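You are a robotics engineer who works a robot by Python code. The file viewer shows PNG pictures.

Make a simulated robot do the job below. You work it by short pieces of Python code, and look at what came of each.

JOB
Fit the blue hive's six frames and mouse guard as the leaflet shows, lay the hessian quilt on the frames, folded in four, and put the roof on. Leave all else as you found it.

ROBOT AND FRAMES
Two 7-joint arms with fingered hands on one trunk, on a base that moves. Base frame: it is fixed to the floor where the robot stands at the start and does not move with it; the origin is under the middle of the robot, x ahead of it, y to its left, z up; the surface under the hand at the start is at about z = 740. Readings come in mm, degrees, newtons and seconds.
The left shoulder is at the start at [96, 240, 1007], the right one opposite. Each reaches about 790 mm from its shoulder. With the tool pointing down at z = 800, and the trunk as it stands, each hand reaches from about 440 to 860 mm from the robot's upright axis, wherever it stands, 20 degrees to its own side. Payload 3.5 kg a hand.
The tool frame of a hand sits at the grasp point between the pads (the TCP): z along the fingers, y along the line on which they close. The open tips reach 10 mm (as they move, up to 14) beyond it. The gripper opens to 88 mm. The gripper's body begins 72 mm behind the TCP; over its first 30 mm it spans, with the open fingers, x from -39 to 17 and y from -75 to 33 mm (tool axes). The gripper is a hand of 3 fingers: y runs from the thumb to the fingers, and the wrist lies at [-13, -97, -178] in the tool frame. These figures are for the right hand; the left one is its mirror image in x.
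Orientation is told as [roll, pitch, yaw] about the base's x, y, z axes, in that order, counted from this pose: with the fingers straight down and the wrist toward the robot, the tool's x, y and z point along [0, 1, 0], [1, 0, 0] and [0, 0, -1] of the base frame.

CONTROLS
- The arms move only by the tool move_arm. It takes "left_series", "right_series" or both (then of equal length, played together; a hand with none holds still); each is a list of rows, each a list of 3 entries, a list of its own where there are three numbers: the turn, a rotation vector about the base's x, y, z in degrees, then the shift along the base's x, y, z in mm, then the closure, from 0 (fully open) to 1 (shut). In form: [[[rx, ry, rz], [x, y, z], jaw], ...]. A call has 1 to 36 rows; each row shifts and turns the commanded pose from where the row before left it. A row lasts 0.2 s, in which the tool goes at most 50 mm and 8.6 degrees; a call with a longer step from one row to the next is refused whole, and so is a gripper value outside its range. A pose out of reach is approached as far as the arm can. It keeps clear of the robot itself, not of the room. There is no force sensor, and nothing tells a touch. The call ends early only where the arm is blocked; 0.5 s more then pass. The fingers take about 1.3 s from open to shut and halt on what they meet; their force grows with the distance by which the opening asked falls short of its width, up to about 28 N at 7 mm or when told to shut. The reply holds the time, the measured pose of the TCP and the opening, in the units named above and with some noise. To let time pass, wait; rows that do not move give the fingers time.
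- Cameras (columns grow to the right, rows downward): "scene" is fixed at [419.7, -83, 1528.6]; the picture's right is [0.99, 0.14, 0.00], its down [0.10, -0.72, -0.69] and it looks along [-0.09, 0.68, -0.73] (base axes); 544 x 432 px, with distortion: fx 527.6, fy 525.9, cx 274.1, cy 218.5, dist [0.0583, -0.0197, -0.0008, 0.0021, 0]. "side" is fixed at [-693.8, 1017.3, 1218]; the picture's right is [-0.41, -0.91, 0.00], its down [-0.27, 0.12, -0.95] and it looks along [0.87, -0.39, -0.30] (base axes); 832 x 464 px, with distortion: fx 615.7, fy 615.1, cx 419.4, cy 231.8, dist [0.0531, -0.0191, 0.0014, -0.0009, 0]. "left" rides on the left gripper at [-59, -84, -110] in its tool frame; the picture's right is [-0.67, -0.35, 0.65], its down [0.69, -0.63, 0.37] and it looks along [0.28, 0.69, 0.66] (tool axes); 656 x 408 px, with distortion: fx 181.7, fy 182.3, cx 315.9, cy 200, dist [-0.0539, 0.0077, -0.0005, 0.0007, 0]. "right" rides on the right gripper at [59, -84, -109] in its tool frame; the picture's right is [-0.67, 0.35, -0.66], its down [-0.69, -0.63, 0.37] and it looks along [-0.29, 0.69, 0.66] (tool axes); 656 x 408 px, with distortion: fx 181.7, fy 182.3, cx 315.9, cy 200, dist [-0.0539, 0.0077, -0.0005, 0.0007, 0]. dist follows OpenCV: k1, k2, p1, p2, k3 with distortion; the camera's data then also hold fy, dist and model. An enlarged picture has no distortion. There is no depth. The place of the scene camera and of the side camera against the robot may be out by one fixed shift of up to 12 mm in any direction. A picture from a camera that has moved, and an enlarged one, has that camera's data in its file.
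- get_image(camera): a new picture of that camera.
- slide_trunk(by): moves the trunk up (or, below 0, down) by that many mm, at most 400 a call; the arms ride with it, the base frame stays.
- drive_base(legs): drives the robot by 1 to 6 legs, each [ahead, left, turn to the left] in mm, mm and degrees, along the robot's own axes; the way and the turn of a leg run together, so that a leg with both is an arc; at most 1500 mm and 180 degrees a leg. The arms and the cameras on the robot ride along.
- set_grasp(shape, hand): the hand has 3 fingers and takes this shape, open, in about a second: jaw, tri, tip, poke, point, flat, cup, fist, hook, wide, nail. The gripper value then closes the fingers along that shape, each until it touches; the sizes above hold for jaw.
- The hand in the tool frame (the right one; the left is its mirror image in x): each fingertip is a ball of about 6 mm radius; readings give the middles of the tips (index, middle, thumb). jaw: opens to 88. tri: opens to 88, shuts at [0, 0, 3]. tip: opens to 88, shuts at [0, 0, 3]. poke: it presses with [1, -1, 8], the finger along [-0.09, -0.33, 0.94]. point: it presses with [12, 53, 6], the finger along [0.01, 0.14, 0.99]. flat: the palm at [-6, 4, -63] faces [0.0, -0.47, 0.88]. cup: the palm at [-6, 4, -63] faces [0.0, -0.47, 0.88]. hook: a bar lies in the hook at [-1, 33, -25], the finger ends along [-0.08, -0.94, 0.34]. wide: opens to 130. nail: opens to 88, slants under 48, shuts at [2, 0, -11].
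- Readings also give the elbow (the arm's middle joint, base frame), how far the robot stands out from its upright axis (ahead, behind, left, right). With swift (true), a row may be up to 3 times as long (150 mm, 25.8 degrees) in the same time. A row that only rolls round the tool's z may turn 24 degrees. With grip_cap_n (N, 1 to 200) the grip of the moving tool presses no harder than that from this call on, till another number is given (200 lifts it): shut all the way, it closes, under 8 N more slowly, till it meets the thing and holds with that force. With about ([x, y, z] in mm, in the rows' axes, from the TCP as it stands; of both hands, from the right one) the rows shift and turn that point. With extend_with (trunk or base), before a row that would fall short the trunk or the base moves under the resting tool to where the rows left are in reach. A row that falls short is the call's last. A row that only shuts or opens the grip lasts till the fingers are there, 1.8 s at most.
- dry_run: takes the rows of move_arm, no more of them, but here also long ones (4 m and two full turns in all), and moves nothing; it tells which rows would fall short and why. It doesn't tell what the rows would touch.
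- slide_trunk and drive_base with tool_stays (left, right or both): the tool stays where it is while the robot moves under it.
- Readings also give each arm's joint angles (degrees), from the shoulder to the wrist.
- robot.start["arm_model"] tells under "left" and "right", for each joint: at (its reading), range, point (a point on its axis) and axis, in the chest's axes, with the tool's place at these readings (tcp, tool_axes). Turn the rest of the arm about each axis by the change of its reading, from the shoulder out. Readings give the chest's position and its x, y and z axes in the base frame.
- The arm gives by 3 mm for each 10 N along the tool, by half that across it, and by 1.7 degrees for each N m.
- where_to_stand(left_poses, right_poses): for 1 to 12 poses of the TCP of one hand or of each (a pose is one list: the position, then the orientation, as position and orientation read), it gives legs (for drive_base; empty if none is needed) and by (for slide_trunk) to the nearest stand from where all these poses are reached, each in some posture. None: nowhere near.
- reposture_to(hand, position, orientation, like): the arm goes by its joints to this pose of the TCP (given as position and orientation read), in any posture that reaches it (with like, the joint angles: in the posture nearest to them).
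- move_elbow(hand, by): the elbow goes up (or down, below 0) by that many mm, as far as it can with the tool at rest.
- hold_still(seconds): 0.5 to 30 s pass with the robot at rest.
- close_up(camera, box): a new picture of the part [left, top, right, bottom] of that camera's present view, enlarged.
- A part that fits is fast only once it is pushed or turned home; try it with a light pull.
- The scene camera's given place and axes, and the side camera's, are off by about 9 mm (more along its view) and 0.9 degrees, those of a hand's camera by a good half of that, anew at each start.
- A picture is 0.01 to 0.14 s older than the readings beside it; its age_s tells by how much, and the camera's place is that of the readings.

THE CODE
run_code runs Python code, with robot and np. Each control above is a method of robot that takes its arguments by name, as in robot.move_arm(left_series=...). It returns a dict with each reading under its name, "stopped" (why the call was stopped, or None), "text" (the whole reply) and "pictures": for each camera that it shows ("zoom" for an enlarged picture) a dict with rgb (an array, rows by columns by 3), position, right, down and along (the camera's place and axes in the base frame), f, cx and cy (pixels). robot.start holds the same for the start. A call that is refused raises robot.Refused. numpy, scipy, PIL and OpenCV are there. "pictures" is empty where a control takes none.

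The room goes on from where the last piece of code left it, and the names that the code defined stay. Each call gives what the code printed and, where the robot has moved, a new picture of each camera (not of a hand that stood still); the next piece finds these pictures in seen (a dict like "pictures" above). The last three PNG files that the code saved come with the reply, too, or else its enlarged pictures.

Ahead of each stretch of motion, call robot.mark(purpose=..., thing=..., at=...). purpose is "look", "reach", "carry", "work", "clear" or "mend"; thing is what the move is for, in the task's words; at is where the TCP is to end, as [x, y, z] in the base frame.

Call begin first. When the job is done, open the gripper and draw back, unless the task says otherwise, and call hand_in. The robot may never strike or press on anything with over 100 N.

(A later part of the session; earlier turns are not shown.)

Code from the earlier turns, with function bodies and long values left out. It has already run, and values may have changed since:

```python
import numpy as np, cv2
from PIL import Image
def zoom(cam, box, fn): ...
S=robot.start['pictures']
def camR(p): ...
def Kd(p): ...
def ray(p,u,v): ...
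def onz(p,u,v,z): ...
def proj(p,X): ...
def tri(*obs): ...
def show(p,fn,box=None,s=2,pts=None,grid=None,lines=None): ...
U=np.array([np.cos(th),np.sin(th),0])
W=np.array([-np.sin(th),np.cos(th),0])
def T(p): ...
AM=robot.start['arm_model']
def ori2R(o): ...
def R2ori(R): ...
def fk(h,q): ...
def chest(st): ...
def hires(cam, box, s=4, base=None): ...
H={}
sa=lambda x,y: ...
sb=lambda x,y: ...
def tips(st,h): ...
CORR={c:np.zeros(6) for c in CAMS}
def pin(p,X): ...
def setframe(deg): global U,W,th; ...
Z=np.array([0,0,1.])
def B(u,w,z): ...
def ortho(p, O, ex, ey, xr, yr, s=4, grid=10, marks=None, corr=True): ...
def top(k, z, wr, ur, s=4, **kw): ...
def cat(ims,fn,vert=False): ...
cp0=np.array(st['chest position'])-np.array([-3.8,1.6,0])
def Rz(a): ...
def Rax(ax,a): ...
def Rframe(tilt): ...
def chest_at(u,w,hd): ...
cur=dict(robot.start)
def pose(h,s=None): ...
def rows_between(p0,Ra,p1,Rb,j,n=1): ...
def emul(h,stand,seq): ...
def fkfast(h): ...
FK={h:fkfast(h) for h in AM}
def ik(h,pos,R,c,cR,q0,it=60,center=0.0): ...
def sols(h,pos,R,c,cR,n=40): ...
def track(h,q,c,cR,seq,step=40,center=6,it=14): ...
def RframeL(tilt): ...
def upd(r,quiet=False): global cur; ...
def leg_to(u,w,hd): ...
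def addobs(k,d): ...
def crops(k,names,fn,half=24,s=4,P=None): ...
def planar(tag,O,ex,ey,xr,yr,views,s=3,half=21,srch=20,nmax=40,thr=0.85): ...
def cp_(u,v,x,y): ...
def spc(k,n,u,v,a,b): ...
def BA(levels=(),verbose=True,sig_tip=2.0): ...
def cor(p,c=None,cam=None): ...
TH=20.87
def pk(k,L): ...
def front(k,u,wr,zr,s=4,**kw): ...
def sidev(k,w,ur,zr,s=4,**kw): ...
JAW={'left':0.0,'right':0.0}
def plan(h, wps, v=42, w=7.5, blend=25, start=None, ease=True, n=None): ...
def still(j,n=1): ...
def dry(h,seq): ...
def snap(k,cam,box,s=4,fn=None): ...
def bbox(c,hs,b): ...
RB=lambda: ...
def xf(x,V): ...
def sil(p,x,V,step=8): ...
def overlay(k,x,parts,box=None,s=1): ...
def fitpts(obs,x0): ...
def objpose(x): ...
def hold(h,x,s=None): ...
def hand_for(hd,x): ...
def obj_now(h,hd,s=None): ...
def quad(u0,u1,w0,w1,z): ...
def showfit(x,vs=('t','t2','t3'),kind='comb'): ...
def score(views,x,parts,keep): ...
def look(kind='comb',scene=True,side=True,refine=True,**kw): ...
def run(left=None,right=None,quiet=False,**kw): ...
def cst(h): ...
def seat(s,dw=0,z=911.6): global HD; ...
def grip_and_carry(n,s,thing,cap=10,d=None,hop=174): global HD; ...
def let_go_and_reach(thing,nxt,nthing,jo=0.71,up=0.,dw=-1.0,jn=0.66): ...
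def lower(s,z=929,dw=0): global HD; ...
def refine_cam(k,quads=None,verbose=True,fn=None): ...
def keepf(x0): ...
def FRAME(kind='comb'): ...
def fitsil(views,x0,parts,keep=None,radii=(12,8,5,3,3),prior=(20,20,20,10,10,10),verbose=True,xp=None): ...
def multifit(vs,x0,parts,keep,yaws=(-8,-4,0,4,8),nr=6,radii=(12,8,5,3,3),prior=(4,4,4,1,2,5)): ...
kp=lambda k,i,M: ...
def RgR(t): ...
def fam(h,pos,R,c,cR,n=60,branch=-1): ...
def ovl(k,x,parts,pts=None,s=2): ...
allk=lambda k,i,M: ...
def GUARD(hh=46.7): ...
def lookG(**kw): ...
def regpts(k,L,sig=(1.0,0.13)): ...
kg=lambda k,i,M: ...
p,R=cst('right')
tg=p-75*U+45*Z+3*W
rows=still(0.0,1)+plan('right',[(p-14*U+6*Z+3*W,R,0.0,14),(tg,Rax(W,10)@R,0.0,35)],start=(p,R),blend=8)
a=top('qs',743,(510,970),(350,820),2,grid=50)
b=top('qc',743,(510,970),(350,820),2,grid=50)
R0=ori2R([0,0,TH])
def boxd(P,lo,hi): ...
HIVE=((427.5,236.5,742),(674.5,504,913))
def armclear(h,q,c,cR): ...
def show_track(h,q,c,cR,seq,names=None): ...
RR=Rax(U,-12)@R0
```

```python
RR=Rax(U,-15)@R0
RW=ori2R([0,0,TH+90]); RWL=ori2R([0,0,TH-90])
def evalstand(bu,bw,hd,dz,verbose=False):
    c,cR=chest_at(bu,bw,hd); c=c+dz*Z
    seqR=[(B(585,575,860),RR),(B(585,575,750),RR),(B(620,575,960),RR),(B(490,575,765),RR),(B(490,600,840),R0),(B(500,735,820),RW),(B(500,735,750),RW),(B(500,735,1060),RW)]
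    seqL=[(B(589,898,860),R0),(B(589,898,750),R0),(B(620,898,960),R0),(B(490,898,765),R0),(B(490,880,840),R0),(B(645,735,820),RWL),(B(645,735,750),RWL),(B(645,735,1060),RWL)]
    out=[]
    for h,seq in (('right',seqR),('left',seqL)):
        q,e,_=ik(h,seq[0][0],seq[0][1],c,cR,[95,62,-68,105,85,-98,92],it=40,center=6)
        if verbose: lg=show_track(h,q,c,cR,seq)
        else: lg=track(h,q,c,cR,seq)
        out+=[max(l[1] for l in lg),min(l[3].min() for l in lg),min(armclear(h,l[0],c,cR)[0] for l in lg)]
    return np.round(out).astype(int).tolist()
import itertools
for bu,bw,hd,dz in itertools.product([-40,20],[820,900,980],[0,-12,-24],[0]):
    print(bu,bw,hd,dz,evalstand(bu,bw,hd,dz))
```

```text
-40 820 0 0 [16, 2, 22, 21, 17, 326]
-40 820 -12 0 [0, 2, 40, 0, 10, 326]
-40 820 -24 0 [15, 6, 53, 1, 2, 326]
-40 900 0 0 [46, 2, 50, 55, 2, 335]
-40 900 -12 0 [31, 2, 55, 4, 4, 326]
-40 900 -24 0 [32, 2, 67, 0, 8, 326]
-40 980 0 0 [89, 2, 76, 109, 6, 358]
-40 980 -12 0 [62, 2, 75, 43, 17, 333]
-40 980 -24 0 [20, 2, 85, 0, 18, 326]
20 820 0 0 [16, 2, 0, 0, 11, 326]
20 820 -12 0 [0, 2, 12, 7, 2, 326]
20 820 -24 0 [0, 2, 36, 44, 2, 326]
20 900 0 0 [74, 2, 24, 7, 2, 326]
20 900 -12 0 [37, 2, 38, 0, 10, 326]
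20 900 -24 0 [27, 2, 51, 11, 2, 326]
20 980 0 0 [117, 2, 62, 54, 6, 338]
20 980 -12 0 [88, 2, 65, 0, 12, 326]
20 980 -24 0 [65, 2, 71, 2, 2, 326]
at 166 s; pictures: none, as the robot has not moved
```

```python
for s in [(-40,900,-12,0),(-40,950,-24,0),(-80,880,-12,0),(-60,880,-12,60)]:
    print(s); evalstand(*s,verbose=True)
```

```text
(-40, 900, -12, 0)
   r 0 [95, 58, -66, 92, 81, -89, 68] e0.0 mg51(J4) hive fa125 hd89 elb [260, 434, 1020]
   r 1 [85, 53, -69, 89, 66, -79, 69] e0.0 mg54(J4) hive fa55 hd82 elb [259, 440, 962]
   r 2 [106, 53, -62, 77, 91, -97, 59] e0.0 mg63(J1) hive fa186 hd157 elb [283, 467, 1063]
   r 3 [82, 67, -70, 115, 68, -88, 85] e0.0 mg28(J4) hive fa100 hd82 elb [209, 393, 985]
   r 4 [86, 73, -62, 117, 83, -80, 81] e0.0 mg27(J4) hive fa133 hd86 elb [193, 381, 1020]
   r 5 [87, 37, -48, 73, 142, -111, -35] e0.0 mg22(J5) hive fa83 hd167 elb [302, 507, 946]
   r 6 [79, 33, -46, 70, 133, -109, -41] e0.0 mg31(J5) hive fa74 hd145 elb [292, 518, 902]
   r 7 [109, 34, -32, 55, 162, -142, -5] e30.5 mg2(J5) hive fa187 hd301 elb [326, 550, 1063]
   l 0 [102, 57, -73, 105, 89, -101, 116] e0.0 mg38(J4) hive fa425 hd406 elb [426, 1190, 1044]
   l 1 [89, 52, -76, 103, 72, -93, 117] e0.0 mg41(J4) hive fa406 hd405 elb [425, 1186, 977]
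   l 2 [112, 57, -71, 94, 101, -106, 107] e0.0 mg50(J4) hive fa464 hd426 elb [422, 1176, 1093]
   l 3 [96, 55, -85, 124, 79, -106, 141] e0.0 mg19(J4) hive fa409 hd405 elb [427, 1188, 1011]
   l 4 [108, 56, -82, 124, 93, -109, 141] e0.0 mg20(J4) hive fa403 hd387 elb [428, 1174, 1065]
   l 5 [97, 26, -56, 51, 103, -71, 2] e0.0 mg48(J4) hive fa336 hd254 elb [433, 1045, 976]
   l 6 [90, 22, -54, 47, 97, -65, -4] e0.0 mg44(J4) hive fa326 hd254 elb [423, 1037, 937]
   l 7 [130, 15, -34, 6, 105, -99, -4] e3.6 mg4(J4) hive fa460 hd345 elb [377, 954, 1141]
(-40, 950, -24, 0)
   r 0 [99, 40, -63, 72, 79, -83, 51] e0.0 mg62(J2) hive fa133 hd89 elb [225, 497, 1006]
   r 1 [89, 36, -66, 69, 66, -72, 51] e0.0 mg58(J2) hive fa78 hd82 elb [221, 505, 947]
   r 2 [110, 32, -56, 52, 85, -90, 40] e0.0 mg49(J4) hive fa197 hd157 elb [254, 546, 1055]
   r 3 [82, 51, -64, 100, 67, -84, 67] e0.0 mg44(J4) hive fa108 hd82 elb [159, 442, 950]
   r 4 [87, 55, -57, 101, 84, -82, 65] e0.0 mg43(J4) hive fa135 hd86 elb [154, 432, 983]
   r 5 [95, 17, -42, 46, 141, -127, -42] e0.0 mg23(J5) hive fa133 hd167 elb [268, 591, 957]
   r 6 [89, 13, -39, 42, 130, -122, -51] e0.0 mg34(J5) hive fa125 hd145 elb [262, 605, 922]
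   r 7 [132, 11, -29, 4, 162, -162, -22] e13.1 mg2(J4) hive fa319 hd317 elb [264, 681, 1146]
   l 0 [101, 69, -75, 113, 92, -104, 125] e0.0 mg31(J4) hive fa425 hd406 elb [462, 1196, 1058]
   l 1 [88, 64, -78, 110, 74, -96, 127] e0.0 mg33(J4) hive fa406 hd405 elb [466, 1189, 994]
   l 2 [112, 70, -73, 102, 105, -109, 115] e0.0 mg42(J4) hive fa464 hd426 elb [455, 1188, 1103]
   l 3 [97, 63, -88, 129, 82, -109, 153] e0.0 mg14(J4) hive fa409 hd405 elb [471, 1174, 1027]
   l 4 [110, 64, -87, 129, 97, -111, 151] e0.0 mg15(J4) hive fa403 hd387 elb [466, 1163, 1082]
   l 5 [93, 42, -61, 65, 102, -67, 13] e0.0 mg62(J5) hive fa336 hd254 elb [475, 1076, 983]
   l 6 [86, 38, -59, 61, 96, -61, 8] e0.0 mg59(J4) hive fa326 hd254 elb [466, 1071, 942]
   l 7 [116, 36, -44, 42, 113, -102, 19] e0.0 mg40(J4) hive fa460 hd345 elb [454, 1017, 1099]
(-80, 880, -12, 0)
   r 0 [97, 49, -65, 80, 80, -88, 64] e0.0 mg64(J4) hive fa125 hd89 elb [249, 450, 1014]
   r 1 [87, 45, -68, 77, 66, -77, 64] e0.0 mg67(J4) hive fa60 hd82 elb [246, 456, 956]
   r 2 [108, 42, -60, 61, 87, -95, 53] e0.0 mg59(J4) hive fa187 hd157 elb [272, 493, 1058]
   r 3 [83, 59, -68, 106, 68, -89, 81] e0.0 mg38(J4) hive fa101 hd82 elb [199, 399, 970]
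   r 4 [87, 64, -61, 107, 83, -83, 79] e0.0 mg36(J4) hive fa132 hd86 elb [189, 386, 1003]
   r 5 [91, 26, -43, 55, 138, -118, -37] e0.0 mg25(J5) hive fa105 hd167 elb [284, 541, 949]
   r 6 [84, 22, -40, 51, 128, -115, -45] e0.0 mg35(J5) hive fa97 hd145 elb [276, 554, 910]
   r 7 [121, 20, -24, 25, 162, -162, -4] e5.1 mg2(J5) hive fa263 hd318 elb [291, 614, 1110]
   l 0 [98, 58, -69, 98, 87, -97, 106] e0.0 mg46(J4) hive fa425 hd406 elb [384, 1177, 1032]
   l 1 [87, 53, -72, 95, 70, -88, 107] e0.0 mg48(J4) hive fa406 hd405 elb [382, 1173, 969]
   l 2 [109, 56, -66, 85, 98, -103, 97] e0.0 mg58(J4) hive fa464 hd426 elb [385, 1155, 1077]
   l 3 [91, 59, -78, 119, 76, -101, 129] e0.0 mg25(J4) hive fa409 hd405 elb [378, 1193, 996]
   l 4 [101, 59, -76, 119, 90, -106, 130] e0.0 mg25(J4) hive fa403 hd387 elb [383, 1179, 1044]
   l 5 [100, 21, -49, 31, 105, -74, -12] e0.0 mg29(J4) hive fa336 hd254 elb [386, 994, 986]
   l 6 [96, 14, -45, 21, 100, -67, -23] e0.0 mg19(J4) hive fa326 hd254 elb [375, 973, 958]
   l 7 [122, 20, -23, 19, 95, -103, 0] e27.2 mg17(J4) hive fa462 hd350 elb [364, 967, 1115]
(-60, 880, -12, 60)
   r 0 [91, 50, -67, 86, 73, -85, 68] e0.0 mg58(J4) hive fa134 hd89 elb [258, 437, 1043]
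   r 1 [81, 44, -69, 78, 58, -73, 68] e0.0 mg65(J4) hive fa63 hd82 elb [254, 453, 984]
   r 2 [100, 46, -61, 73, 83, -92, 60] e0.0 mg69(J2) hive fa199 hd157 elb [279, 465, 1086]
   r 3 [75, 57, -69, 107, 58, -86, 84] e0.0 mg37(J4) hive fa102 hd82 elb [206, 397, 994]
   r 4 [79, 63, -61, 111, 73, -79, 81] e0.0 mg32(J4) hive fa134 hd86 elb [195, 379, 1029]
   r 5 [84, 28, -47, 62, 133, -109, -43] e0.0 mg30(J5) hive fa106 hd167 elb [289, 524, 976]
   r 6 [78, 23, -44, 55, 124, -107, -51] e0.0 mg39(J5) hive fa93 hd145 elb [279, 544, 939]
   r 7 [109, 32, -44, 54, 162, -133, -17] e0.0 mg2(J5) hive fa237 hd317 elb [310, 540, 1116]
   l 0 [91, 57, -70, 102, 78, -96, 111] e0.0 mg41(J4) hive fa425 hd406 elb [402, 1183, 1055]
   l 1 [79, 50, -71, 96, 61, -86, 109] e0.0 mg48(J4) hive fa406 hd405 elb [392, 1173, 987]
   l 2 [100, 57, -64, 94, 91, -103, 103] e0.0 mg50(J4) hive fa464 hd426 elb [406, 1170, 1099]
   l 3 [78, 54, -75, 118, 66, -104, 131] e0.0 mg25(J4) hive fa409 hd405 elb [387, 1193, 995]
   l 4 [88, 55, -71, 121, 81, -112, 134] e0.0 mg22(J4) hive fa403 hd387 elb [401, 1179, 1038]
   l 5 [92, 23, -53, 42, 101, -67, -9] e0.0 mg40(J4) hive fa336 hd254 elb [406, 1019, 1006]
   l 6 [88, 16, -49, 29, 97, -61, -22] e0.0 mg27(J4) hive fa326 hd254 elb [390, 991, 977]
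   l 7 [115, 21, -34, 28, 104, -98, 2] e0.0 mg26(J4) hive fa460 hd345 elb [398, 979, 1136]
at 166 s; pictures: none, as the robot has not moved
```

```python
ps=robot.get_image(camera='scene')['pictures']['scene']; ps['cam']='scene'
pl=robot.get_image(camera='left')['pictures']['left']; pl['cam']='left'
a=top(ps,0,(300,2200),(-800,1000),0.45,grid=200); b=top(pl,0,(300,2200),(-800,1000),0.45,grid=200)
cat([a,b],'a.png'); Image.fromarray(pl['rgb']).resize((1312,816),Image.LANCZOS).save('b.png')
print(T(S['side']['position']),cur['stands out'])
```

```text
[-285.9 1197.7 1218. ] [484.0, 263.0, 607.0, 408.0]
at 168 s; pictures: a.png, b.png
```

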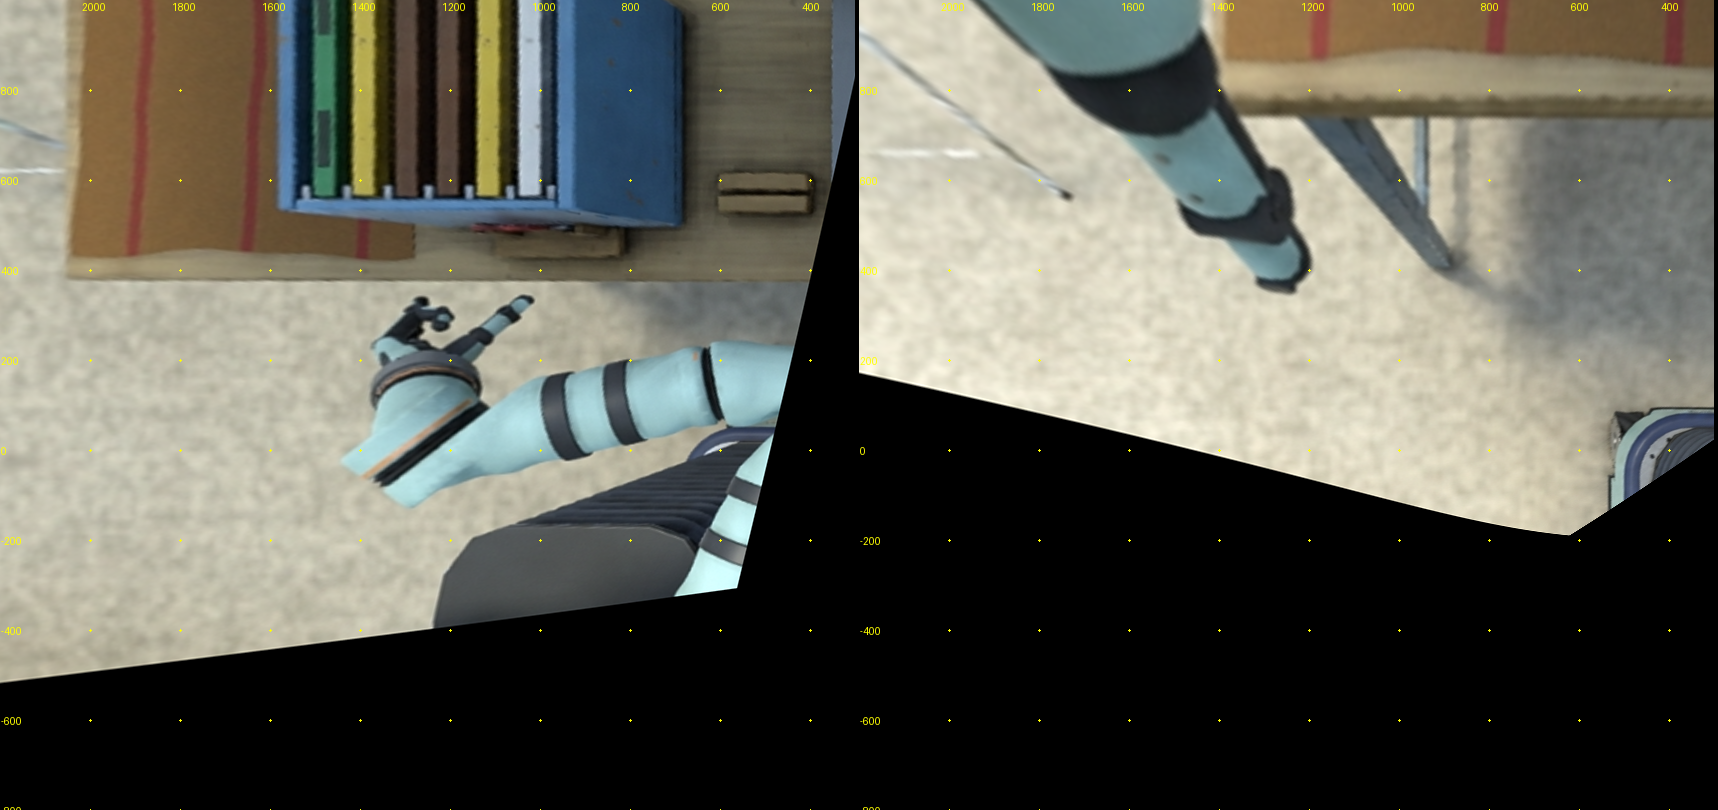

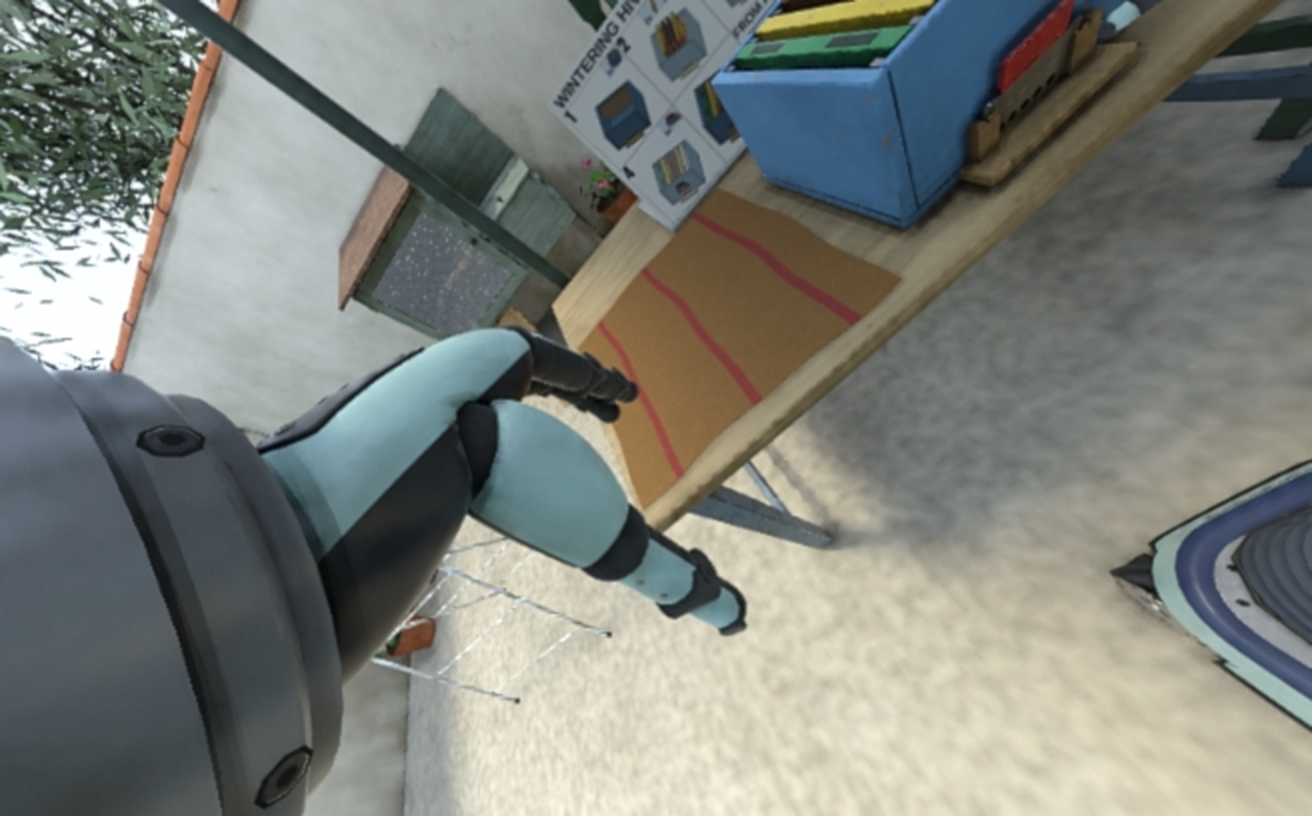

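```python
evalstand(-45,925,-18,0,verbose=True)
robot.mark(purpose='reach',thing='hessian quilt',at=B(585,575,750).tolist())
r=robot.set_grasp(shape='jaw',hand='right'); upd(r); JAW['right']=0.0
lg=leg_to(-45,925,-18); print(lg)
r=robot.drive_base(legs=[lg]); upd(r); print(r['stopped'])
CMD={h:pose(h)[0].copy() for h in JAW}
x,y,a=cur['robot x, y, heading']; print(T(np.array([x,y,0])),a-TH)
for h in JAW: print(h,T(pose(h)[0]),cur[h+'_orientation'],cur[h+'_joint angles'])
```

```text
r 0 [97, 48, -65, 81, 80, -86, 59] e0.0 mg62(J4) hive fa128 hd89 elb [240, 466, 1011]
   r 1 [87, 44, -67, 78, 66, -75, 60] e0.0 mg65(J4) hive fa66 hd82 elb [237, 472, 952]
   r 2 [108, 42, -59, 64, 88, -93, 50] e0.0 mg61(J4) hive fa189 hd157 elb [266, 506, 1057]
   r 3 [82, 58, -67, 107, 67, -86, 75] e0.0 mg37(J4) hive fa105 hd82 elb [181, 417, 966]
   r 4 [87, 63, -60, 108, 84, -81, 72] e0.0 mg36(J4) hive fa134 hd86 elb [171, 406, 1000]
   r 5 [91, 27, -45, 59, 142, -120, -38] e0.0 mg22(J5) hive fa109 hd167 elb [281, 549, 948]
   r 6 [84, 22, -43, 56, 132, -116, -46] e0.0 mg31(J5) hive fa102 hd145 elb [273, 562, 908]
   r 7 [115, 20, -20, 39, 162, -162, 1] e21.0 mg2(J5) hive fa235 hd318 elb [301, 611, 1081]
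   l 0 [101, 63, -74, 108, 90, -102, 120] e0.0 mg35(J4) hive fa425 hd406 elb [441, 1193, 1050]
   l 1 [88, 58, -76, 106, 73, -94, 121] e0.0 mg38(J4) hive fa406 hd405 elb [442, 1188, 984]
   l 2 [112, 63, -72, 97, 103, -107, 110] e0.0 mg47(J4) hive fa464 hd426 elb [435, 1181, 1096]
   l 3 [96, 59, -86, 126, 80, -107, 146] e0.0 mg17(J4) hive fa409 hd405 elb [445, 1183, 1018]
   l 4 [108, 60, -84, 126, 95, -110, 145] e0.0 mg18(J4) hive fa403 hd387 elb [443, 1170, 1072]
   l 5 [95, 34, -58, 56, 103, -69, 7] e0.0 mg54(J4) hive fa336 hd254 elb [449, 1059, 978]
   l 6 [88, 30, -56, 53, 97, -64, 1] e0.0 mg50(J4) hive fa326 hd254 elb [440, 1052, 937]
   l 7 [121, 25, -38, 27, 109, -102, 9] e0.0 mg25(J4) hive fa460 hd345 elb [418, 988, 1113]
stopped: None t 169.4
left T [ 233.9  771.6 1006.4] ori [-0.1, 0.2, 20.7] gap 88.0 q [-26.5, 82.0, 85.3, 126.5, 134.0, -110.8, 62.0] elb [ -77.3  882.8 1017.6]
right T [341.8 366.7 869.8] ori [-41.0, 0.0, 111.7] gap 79.3 q [77.4, 39.9, -48.9, 133.2, 69.3, -92.6, 20.5] elb [256.   -0.2 909.4]
base [-130.3  342.2] -0.1 chest [ -61.9  346.3 1015.4] [0.8867, 0.3346, -0.3191] [-104.0, 350.0]
[-7.3, 591.4, -17.93]
stopped: None t 173.2
left T [ 436.6 1225.9 1007.3] ori [-0.1, 0.1, 2.6] gap 88.0 q [-26.5, 82.1, 85.4, 126.6, 134.0, -110.8, 62.1] elb [ 178.9 1430.3 1021. ]
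right T [414.2 808.2 870.6] ori [-41.1, 0.0, 93.4] gap 81.3 q [77.4, 40.0, -48.8, 133.3, 69.3, -92.5, 20.5] elb [219.5 486.5 910.4]
base [-42.5 935.3] -18.5 chest [  23.2  913.9 1013.7] [0.9468, 0.0427, -0.319] [-104.0, 350.0]
None
[-42.5 935.3   0. ] -18.470000000000002
left [ 436.6 1225.9 1007.3] [-0.1, 0.1, 2.6] [-26.5, 82.1, 85.4, 126.6, 134.0, -110.8, 62.1]
right [414.2 808.2 870.6] [-41.1, 0.0, 93.4] [77.4, 40.0, -48.8, 133.3, 69.3, -92.5, 20.5]
at 174 s; pictures: scene, right, left, side
```

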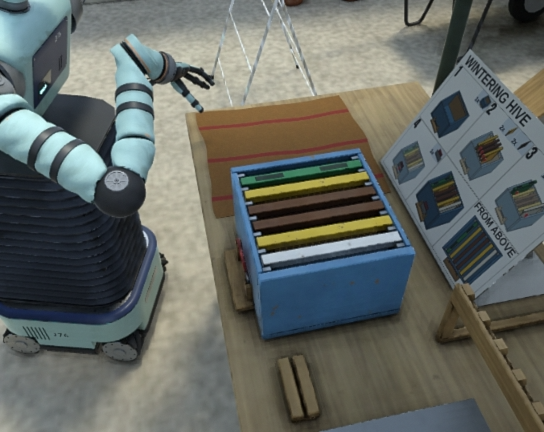

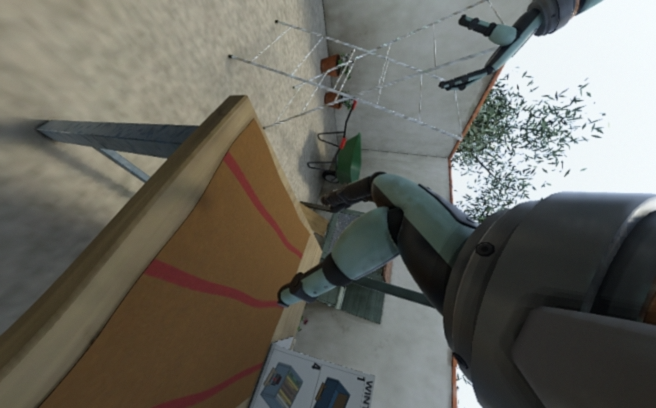

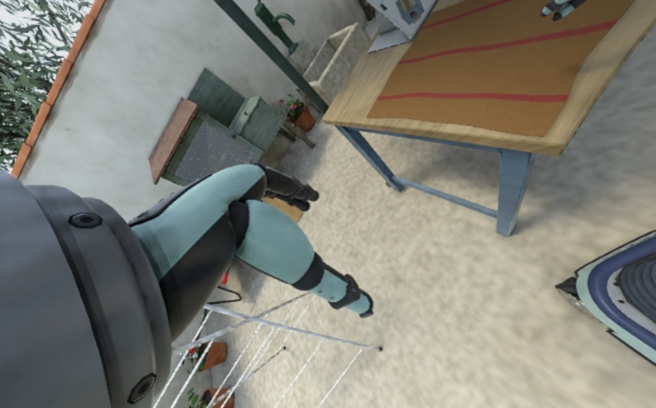

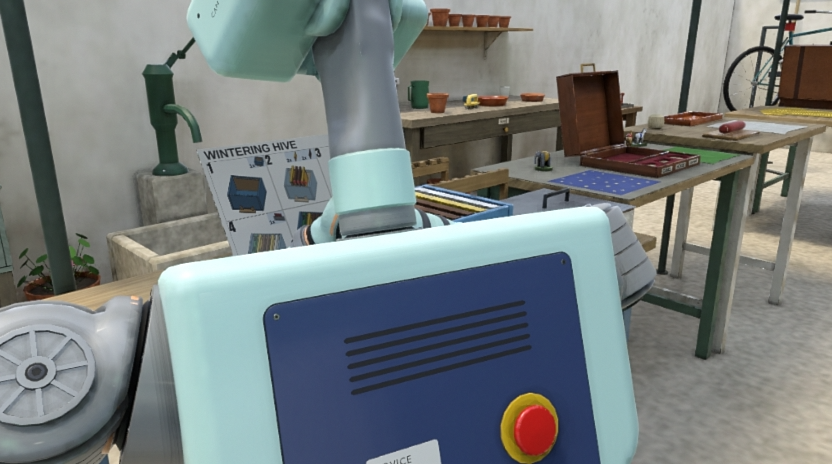

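```python
RR=Rax(U,-15)@R0
JO=0.5
rr=plan('right',[(B(570,600,860),RR,JO),(B(585,576,815),RR,JO)],blend=40)
ll=plan('left',[(B(570,925,880),R0,JO),(B(589,898,815),R0,JO)],blend=40)
print(len(rr),len(ll))
n=max(len(rr),len(ll))
rr=plan('right',[(B(570,600,860),RR,JO),(B(585,576,815),RR,JO)],blend=40,n=n)
ll=plan('left',[(B(570,925,880),R0,JO),(B(589,898,815),R0,JO)],blend=40,n=n)
print(robot.dry_run(left_series=ll,right_series=rr)['text'])
print(dry('left',[(B(570,925,880),R0),(B(589,898,750),R0),(B(620,898,960),R0),(B(490,898,765),R0),(B(490,880,840),R0),(B(645,735,820),RWL),(B(645,735,750),RWL)]))
print(dry('right',[(B(570,600,860),RR),(B(585,575,750),RR),(B(620,575,960),RR),(B(490,575,765),RR),(B(490,600,840),R0),(B(500,735,820),RW),(B(500,735,750),RW)]))
c,cR=chest(cur)
show_track('right',cur['right_joint angles'],c,cR,[(B(570,600,860),RR),(B(585,576,815),RR),(B(585,576,750),RR)]);
show_track('left',cur['left_joint angles'],c,cR,[(B(570,925,880),R0),(B(589,898,815),R0),(B(589,898,750),R0)]);
```

```text
15 12
left hand would fall short: row 14, 15 (row 14: joint 1, 2 at its end (1 is at the shoulder); short by 31.0 mm and 0.0 degrees; another posture of the arm reaches the last pose; with extend_with the robot looks for a place from which the rows are in reach)
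left fingertips at the last pose, as now bent (base frame): [[278.0, 1045.0, 813.0], [279.0, 1059.0, 813.0], [179.0, 1050.0, 814.0]]
right fingertips at the last pose, as now bent (base frame): [[390.0, 753.0, 816.0], [392.0, 739.0, 819.0], [291.0, 748.0, 810.0]]
every row is in reach
left fingertips at the last pose, as now bent (base frame): [[353.0, 870.0, 749.0], [366.0, 874.0, 748.0], [322.0, 964.0, 750.0]]
every row is in reach
right fingertips at the last pose, as now bent (base frame): [[184.0, 910.0, 747.0], [197.0, 917.0, 747.0], [224.0, 819.0, 749.0]]
   r 0 [89, 44, -51, 86, 76, -99, 62] e0.0 mg58(J4) hive fa126 hd113 elb [238, 482, 970]
   r 1 [86, 43, -52, 80, 70, -89, 55] e0.0 mg64(J4) hive fa91 hd83 elb [234, 482, 951]
   r 2 [81, 41, -55, 77, 62, -80, 54] e0.0 mg63(J2) hive fa70 hd83 elb [228, 488, 921]
   l 0 [-64, 145, 89, 108, 91, -85, 113] e17.7 mg2(J1) hive fa480 hd452 elb [388, 1234, 1104]
   l 1 [-64, 145, 78, 108, 77, -66, 114] e53.2 mg2(J1) hive fa484 hd456 elb [389, 1236, 1099]
   l 2 [-64, 145, 68, 110, 66, -55, 118] e75.4 mg2(J1) hive fa500 hd474 elb [390, 1238, 1094]
at 176 s; pictures: scene, side
```

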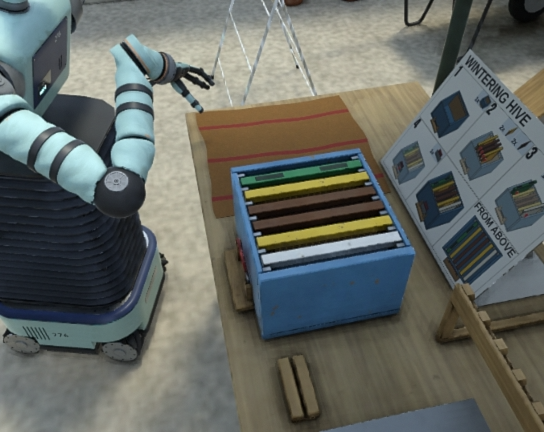

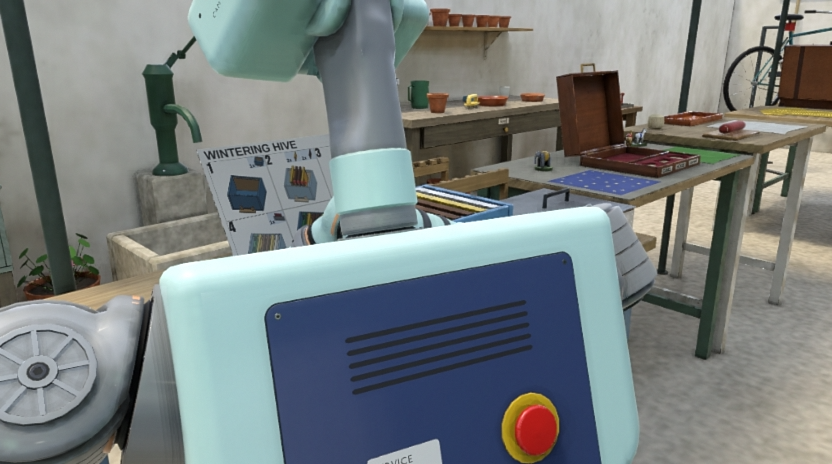

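```python
c,cR=chest(cur)
tL=B(585,902,870)
qL,e,_=ik('left',tL,R0,c,cR,[101,63,-74,108,90,-102,120],it=40,center=6); print(np.round(qL),e)
q0=np.array(cur['left_joint angles'])
for s in np.linspace(0,1,9):
    p,R,pts,_=FK['left'](q0+(qL-q0)*s); print(round(s,2),T(cR@p+c),T(cR@pts[3]+c),T(cR@pts[5]+c))
robot.mark(purpose='reach',thing='hessian quilt',at=B(585,576,750).tolist())
rr=plan('right',[(B(570,600,860),RR,JO),(B(585,576,815),RR,JO)],blend=40)
r=run(right=rr); JAW['right']=JO
robot.mark(purpose='reach',thing='hessian quilt',at=B(589,898,750).tolist())
try:
    r=robot.reposture_to(hand='left',position=tL.tolist(),orientation=[0,0,TH],like=np.round(qL,1).tolist()); upd(r); print(r['stopped'])
except robot.Refused as ex: print(ex)
CMD['left']=pose('left')[0].copy()
```

```text
[ 105.   63.  -77.  108.   92. -102.  121.] 1.214175959108492e-13
0.0 [ 432.8 1225.  1010.1] [ 177.3 1428.8 1018.6] [ 344.2 1267.2 1187.7]
0.12 [ 462.9 1208.4  973.2] [ 206.5 1421.6  981. ] [ 383.6 1270.4 1149.4]
0.25 [ 492.7 1172.3  938.5] [ 244.8 1405.2  951.3] [ 425.1 1250.6 1113. ]
0.38 [ 517.9 1119.8  909.7] [ 288.8 1379.9  933.5] [ 463.2 1208.1 1084. ]
0.5 [ 535.2 1058.3  888.4] [ 334.1 1347.2  930.4] [ 491.3 1147.8 1065.1]
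0.62 [544.9 997.4 873.6] [ 376.  1309.4  943.2] [ 505.2 1078.5 1055.3]
0.75 [551.3 946.7 864. ] [ 410.  1269.7  971.3] [ 505.2 1010.5 1051. ]
0.88 [562.3 913.6 861. ] [ 432.4 1231.4 1012.6] [ 496.6  953.6 1048.7]
1.0 [585. 902. 870.] [ 440.6 1197.6 1063.8] [ 488.   914.6 1047.8]
stopped: None t 180.8 rows 15 chest [  25.7  914.3 1015.6]
  right T [584.7 577.7 814.9] ori [-14.0, -5.0, 1.0] gap 43.3 q [79.0, 33.9, -40.0, 81.7, 57.0, -108.7, 77.4] elb [241.7 515.4 907.4] 
   tips [[4.6, 28.4, 2.5], [-9.0, 28.1, 2.8], [-0.1, -28.2, 3.5]]
stopped: None t 184.4
left T [587.  901.9 869.1] ori [0.1, -0.3, 20.6] gap 87.7 q [104.5, 63.3, -76.1, 109.4, 92.4, -103.0, 121.9] elb [ 439.8 1200.3 1063.6]
right T [585.1 576.9 813.8] ori [-14.0, -5.2, 1.0] gap 43.4 q [78.9, 33.8, -40.0, 81.9, 56.9, -108.8, 77.5] elb [239.4 513.  904.6]
base [-42.6 935.1] -18.5 chest [  24.6  913.5 1014.1] [0.9463, 0.0426, -0.3205] [-104.0, 350.0]
None
at 184 s; pictures: scene, right, left, side
```

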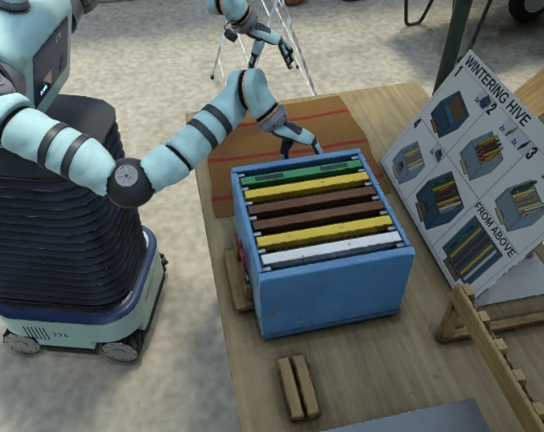

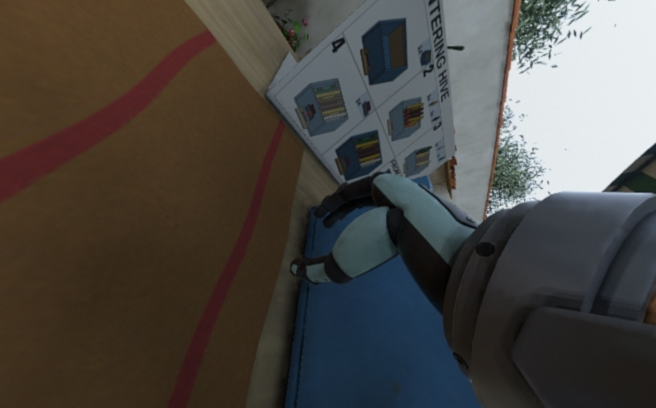

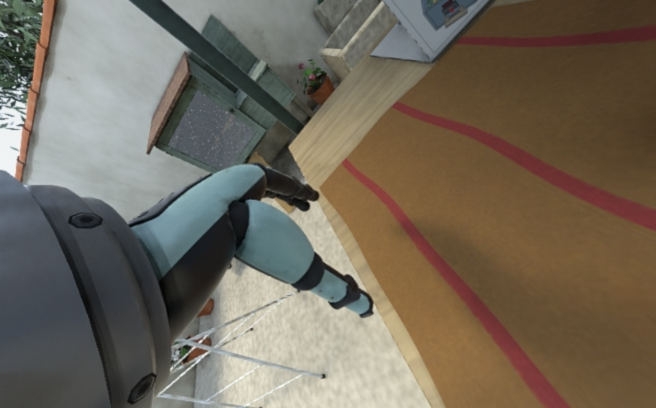

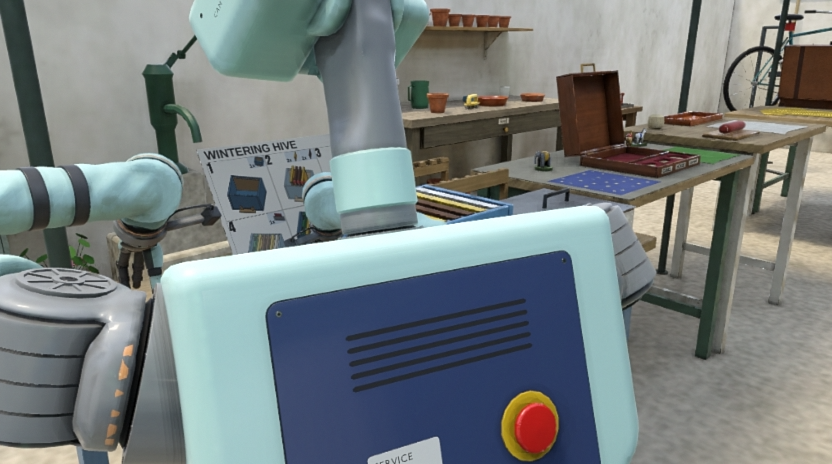

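```python
def hand(k,cam,s=2):
    snap(k,cam,[0,0,656,408],s)
hand('qr','right'); hand('ql','left')
print(H['qr']['rgb'].shape)
outl=[[(931,784.5),(942,393.5)],[(540,778),(549.5,391)],[(931,784.5),(540,778)],[(942,393.5),(549.5,391)],[(950,587),(520,587)]]
a=top('ql',743,(510,970),(350,820),2,grid=50,marks=outl); b=top('qr',743,(510,970),(350,820),2,grid=50,marks=outl)
cat([a,b],'b.png')
```

```text
(901, 1445, 3)
at 184 s; pictures: b.png
```

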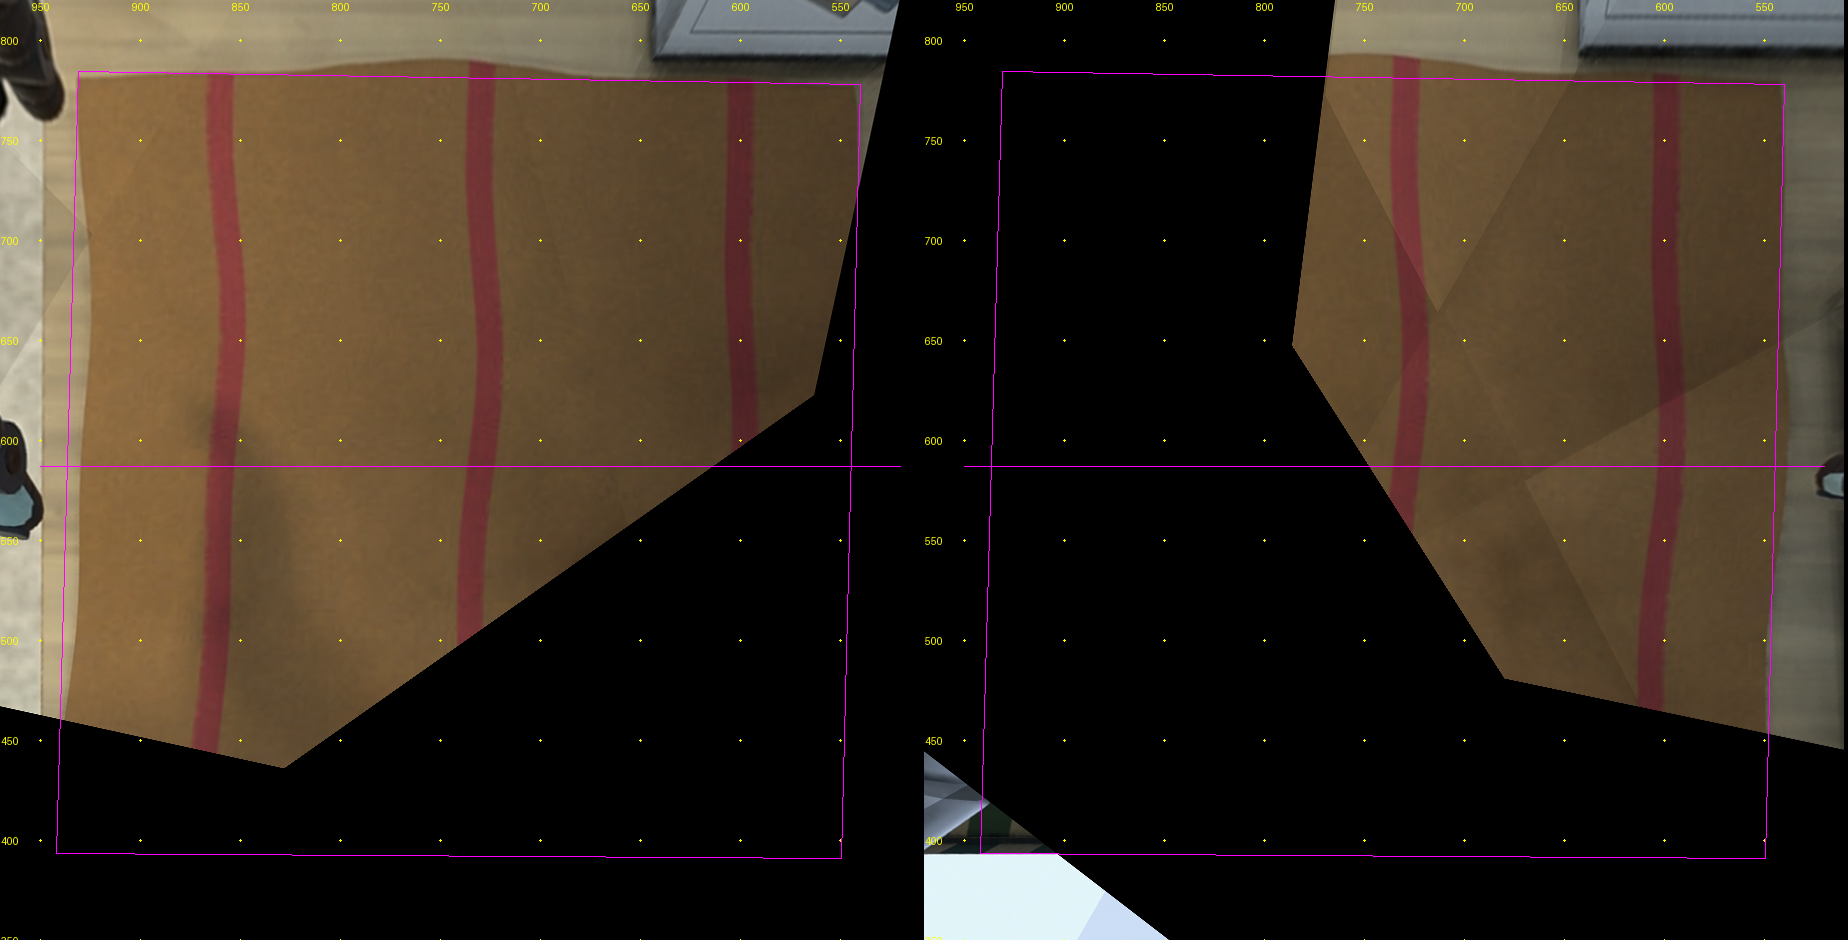

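```python
JO=0.5
tR=B(585,572,751.0); tL=B(588,900,751.0)
robot.mark(purpose='reach',thing='hessian quilt',at=tR.tolist())
ll=plan('left',[(tL+22*Z,R0,JO,32),(tL,R0,JO,9)],start=cst('left'),blend=0); n=len(ll)
rr=plan('right',[(tR+22*Z,RR,JO,14),(tR,RR,JO,9)],start=cst('right'),blend=0,n=n)
print(len(ll),len(rr))
r=run(left=ll,right=rr,grip_cap_n=200); JAW['left']=JAW['right']=JO
for h in JAW: print(h,[T(x).tolist() for x in tips(cur,h)])
snap('tr','right',[230,150,400,330],5); snap('tl','left',[250,150,420,330],5)
cat([Image.fromarray(H['tl']['rgb']),Image.fromarray(H['tr']['rgb'])],'a.png')
```

```text
7 7
stopped: None t 186.3 rows 7 chest [  23.2  912.9 1013.8]
  left T [588.  900.  749.4] ori [-0.1, 0.2, 0.3] gap 44.2 q [86.0, 62.2, -74.4, 107.6, 68.1, -77.2, 95.8] elb [ 435.7 1222.3  988.3] 
   tips [[-4.9, 27.7, 2.9], [8.4, 27.9, 3.1], [0.1, -29.3, 3.2]]
  right T [585.3 572.4 754.4] ori [-13.9, -5.1, 0.4] gap 43.1 q [74.5, 32.5, -43.3, 78.1, 49.2, -99.1, 76.0] elb [230.9 517.6 884.7] 
   tips [[4.6, 28.4, 2.5], [-9.0, 28.1, 2.8], [-0.4, -28.1, 1.9]]
left [[615.7062632723372, 895.2187052729237, 746.3943494929006], [615.8357939282207, 908.5194878198105, 746.1884236576695], [558.680111894423, 899.9199355219981, 746.3137692942394]]
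right [[613.7392199754865, 576.1244216881589, 750.7467662268533], [613.3911503517454, 562.899670182807, 753.9287145543282], [557.2244202923147, 571.6782027184573, 752.7262999205343]]
at 186 s; pictures: scene, right, left, side, a.png
```

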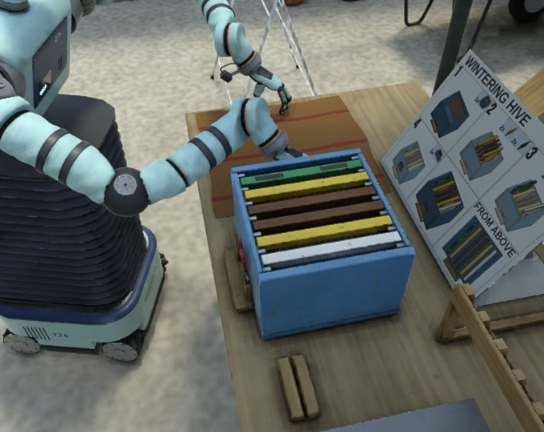

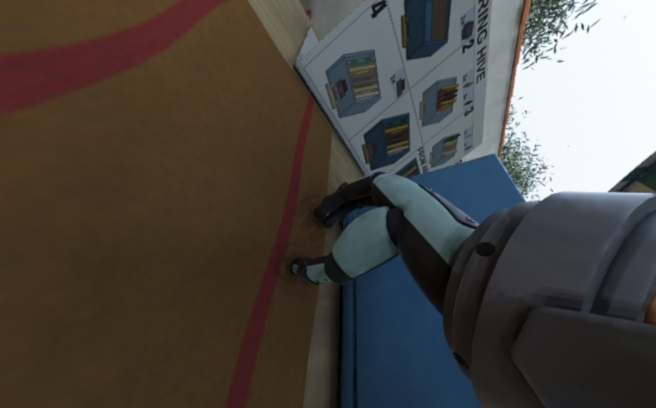

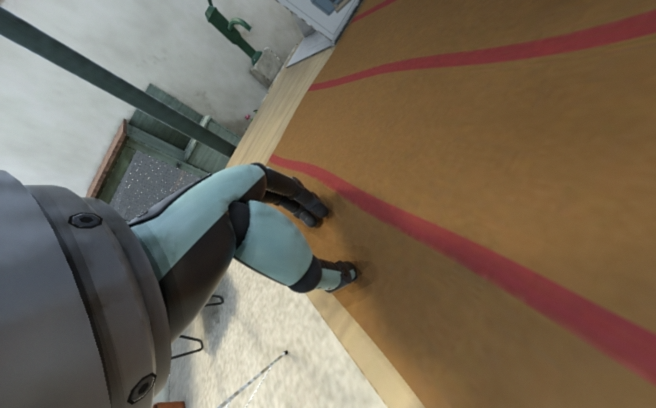

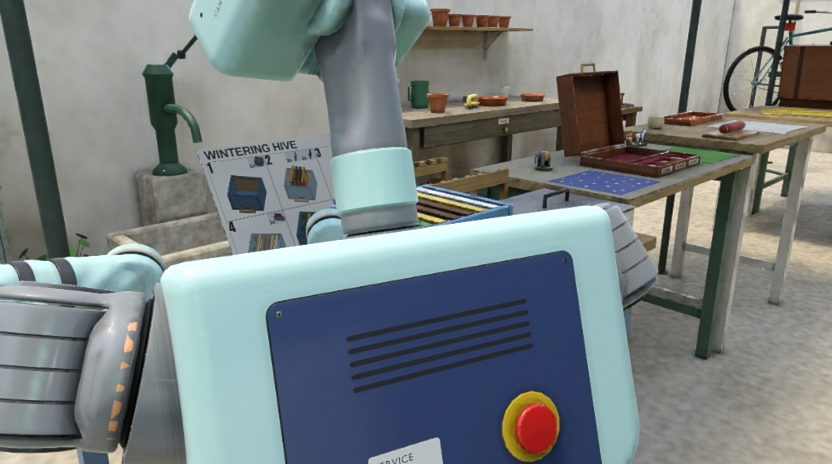

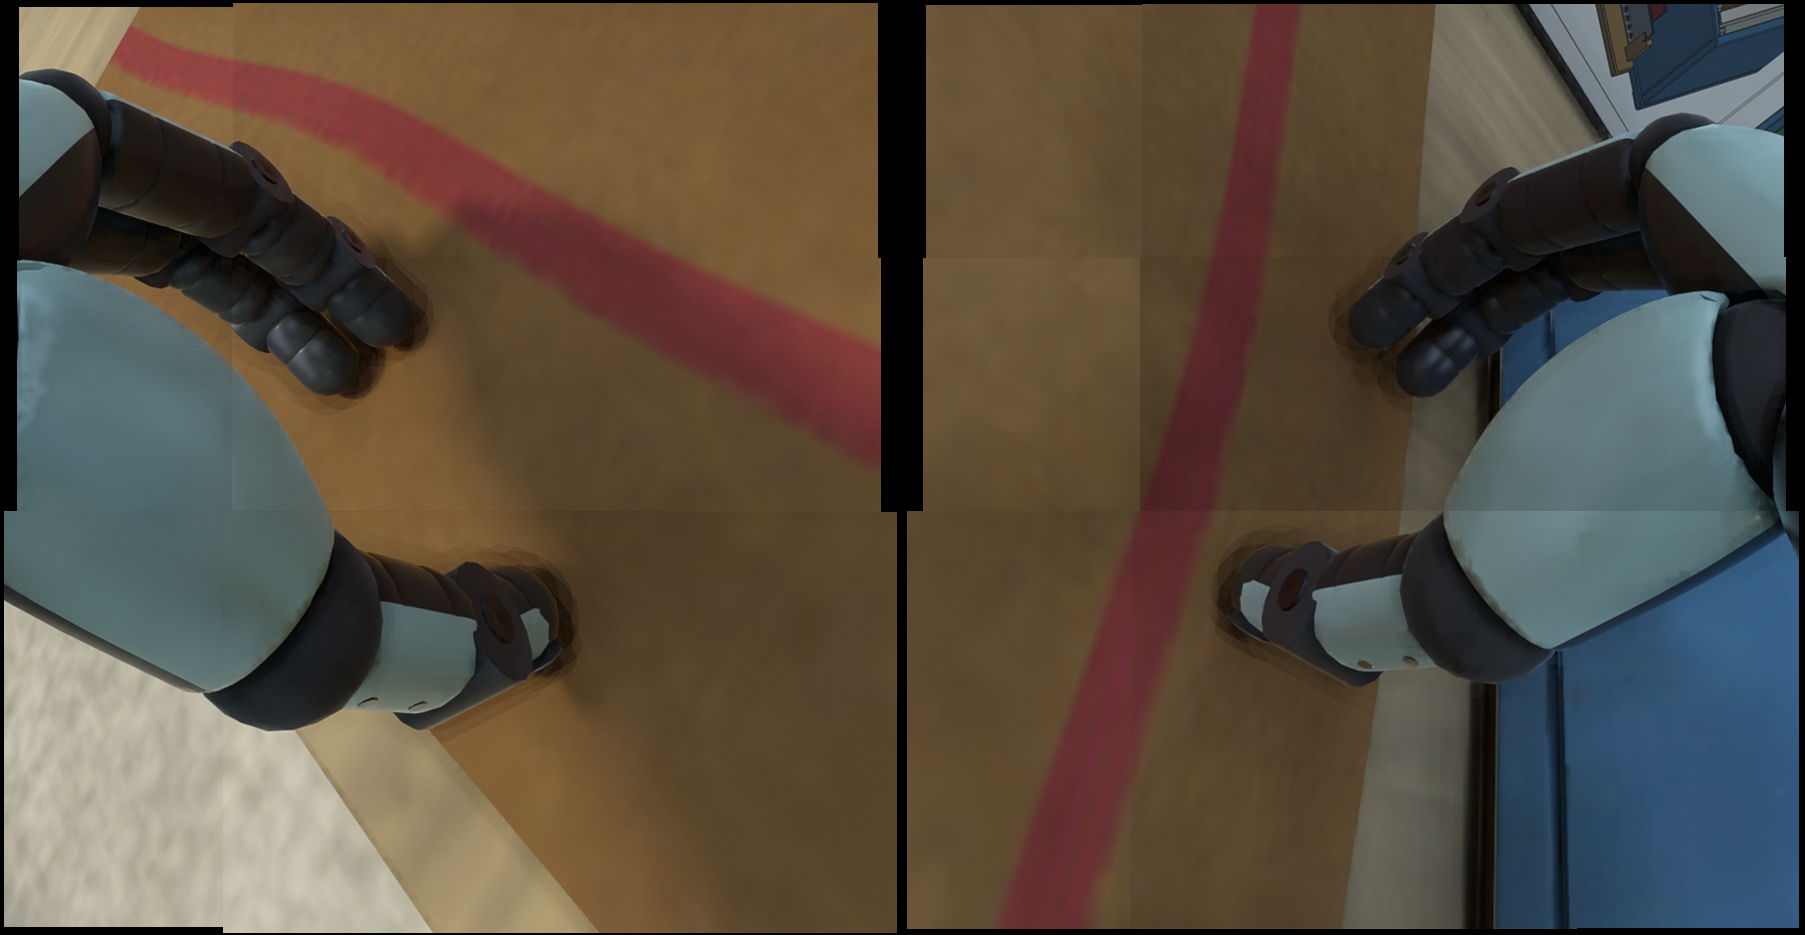

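```python
def avgpose(h,n=12):
    P=[];Rs=[]
    for _ in range(n):
        p=robot.close_up(camera=h,box=[300,200,340,225])['pictures']['zoom']
        P.append(p['position']); Rs.append(np.c_[p['right'],p['down'],p['along']])
    return np.mean(P,axis=0),np.mean(Rs,axis=0),np.std(P,axis=0)
r=robot.close_up(camera='left',box=[300,200,340,225]); print(r.keys(), r['text'])
for h in JAW:
    P,Rc,sd=avgpose(h); R=pose(h)[1]
    off=np.array([59,-84,-109]) if h=='right' else np.array([-59,-84,-110])
    print(h,T(P-R@off),sd,T(CMD[h]))
print(CORR)
```

```text
dict_keys(['stopped', 'text', '14.04 times; it has an f, cx and cy of its own', 'pictures']) 14.04 times; it has an f, cx and cy of its own
left [572.9 934.1 751.1] [0. 0. 0.] [588.  900.  750.5]
right [611.9 596.3 746.7] [0. 0. 0.] [585.1 572.1 752. ]
{'scene': array([ -6.5,   0.2, -17.4,  -0.6,   0.8,  -0.2]), 'side': array([ -5.1,  -6.7, -10. ,  -0.1,   0.3,   0.2]), 'left': array([-4.3, -0.7,  7.1, -0.1,  0.6, -0.1]), 'right': array([-1. , -5.4, -9.8, -0.1,  0.2,  0.4])}
at 186 s; pictures: 765_zoom.png, 766_zoom.png, 767_zoom.png
```

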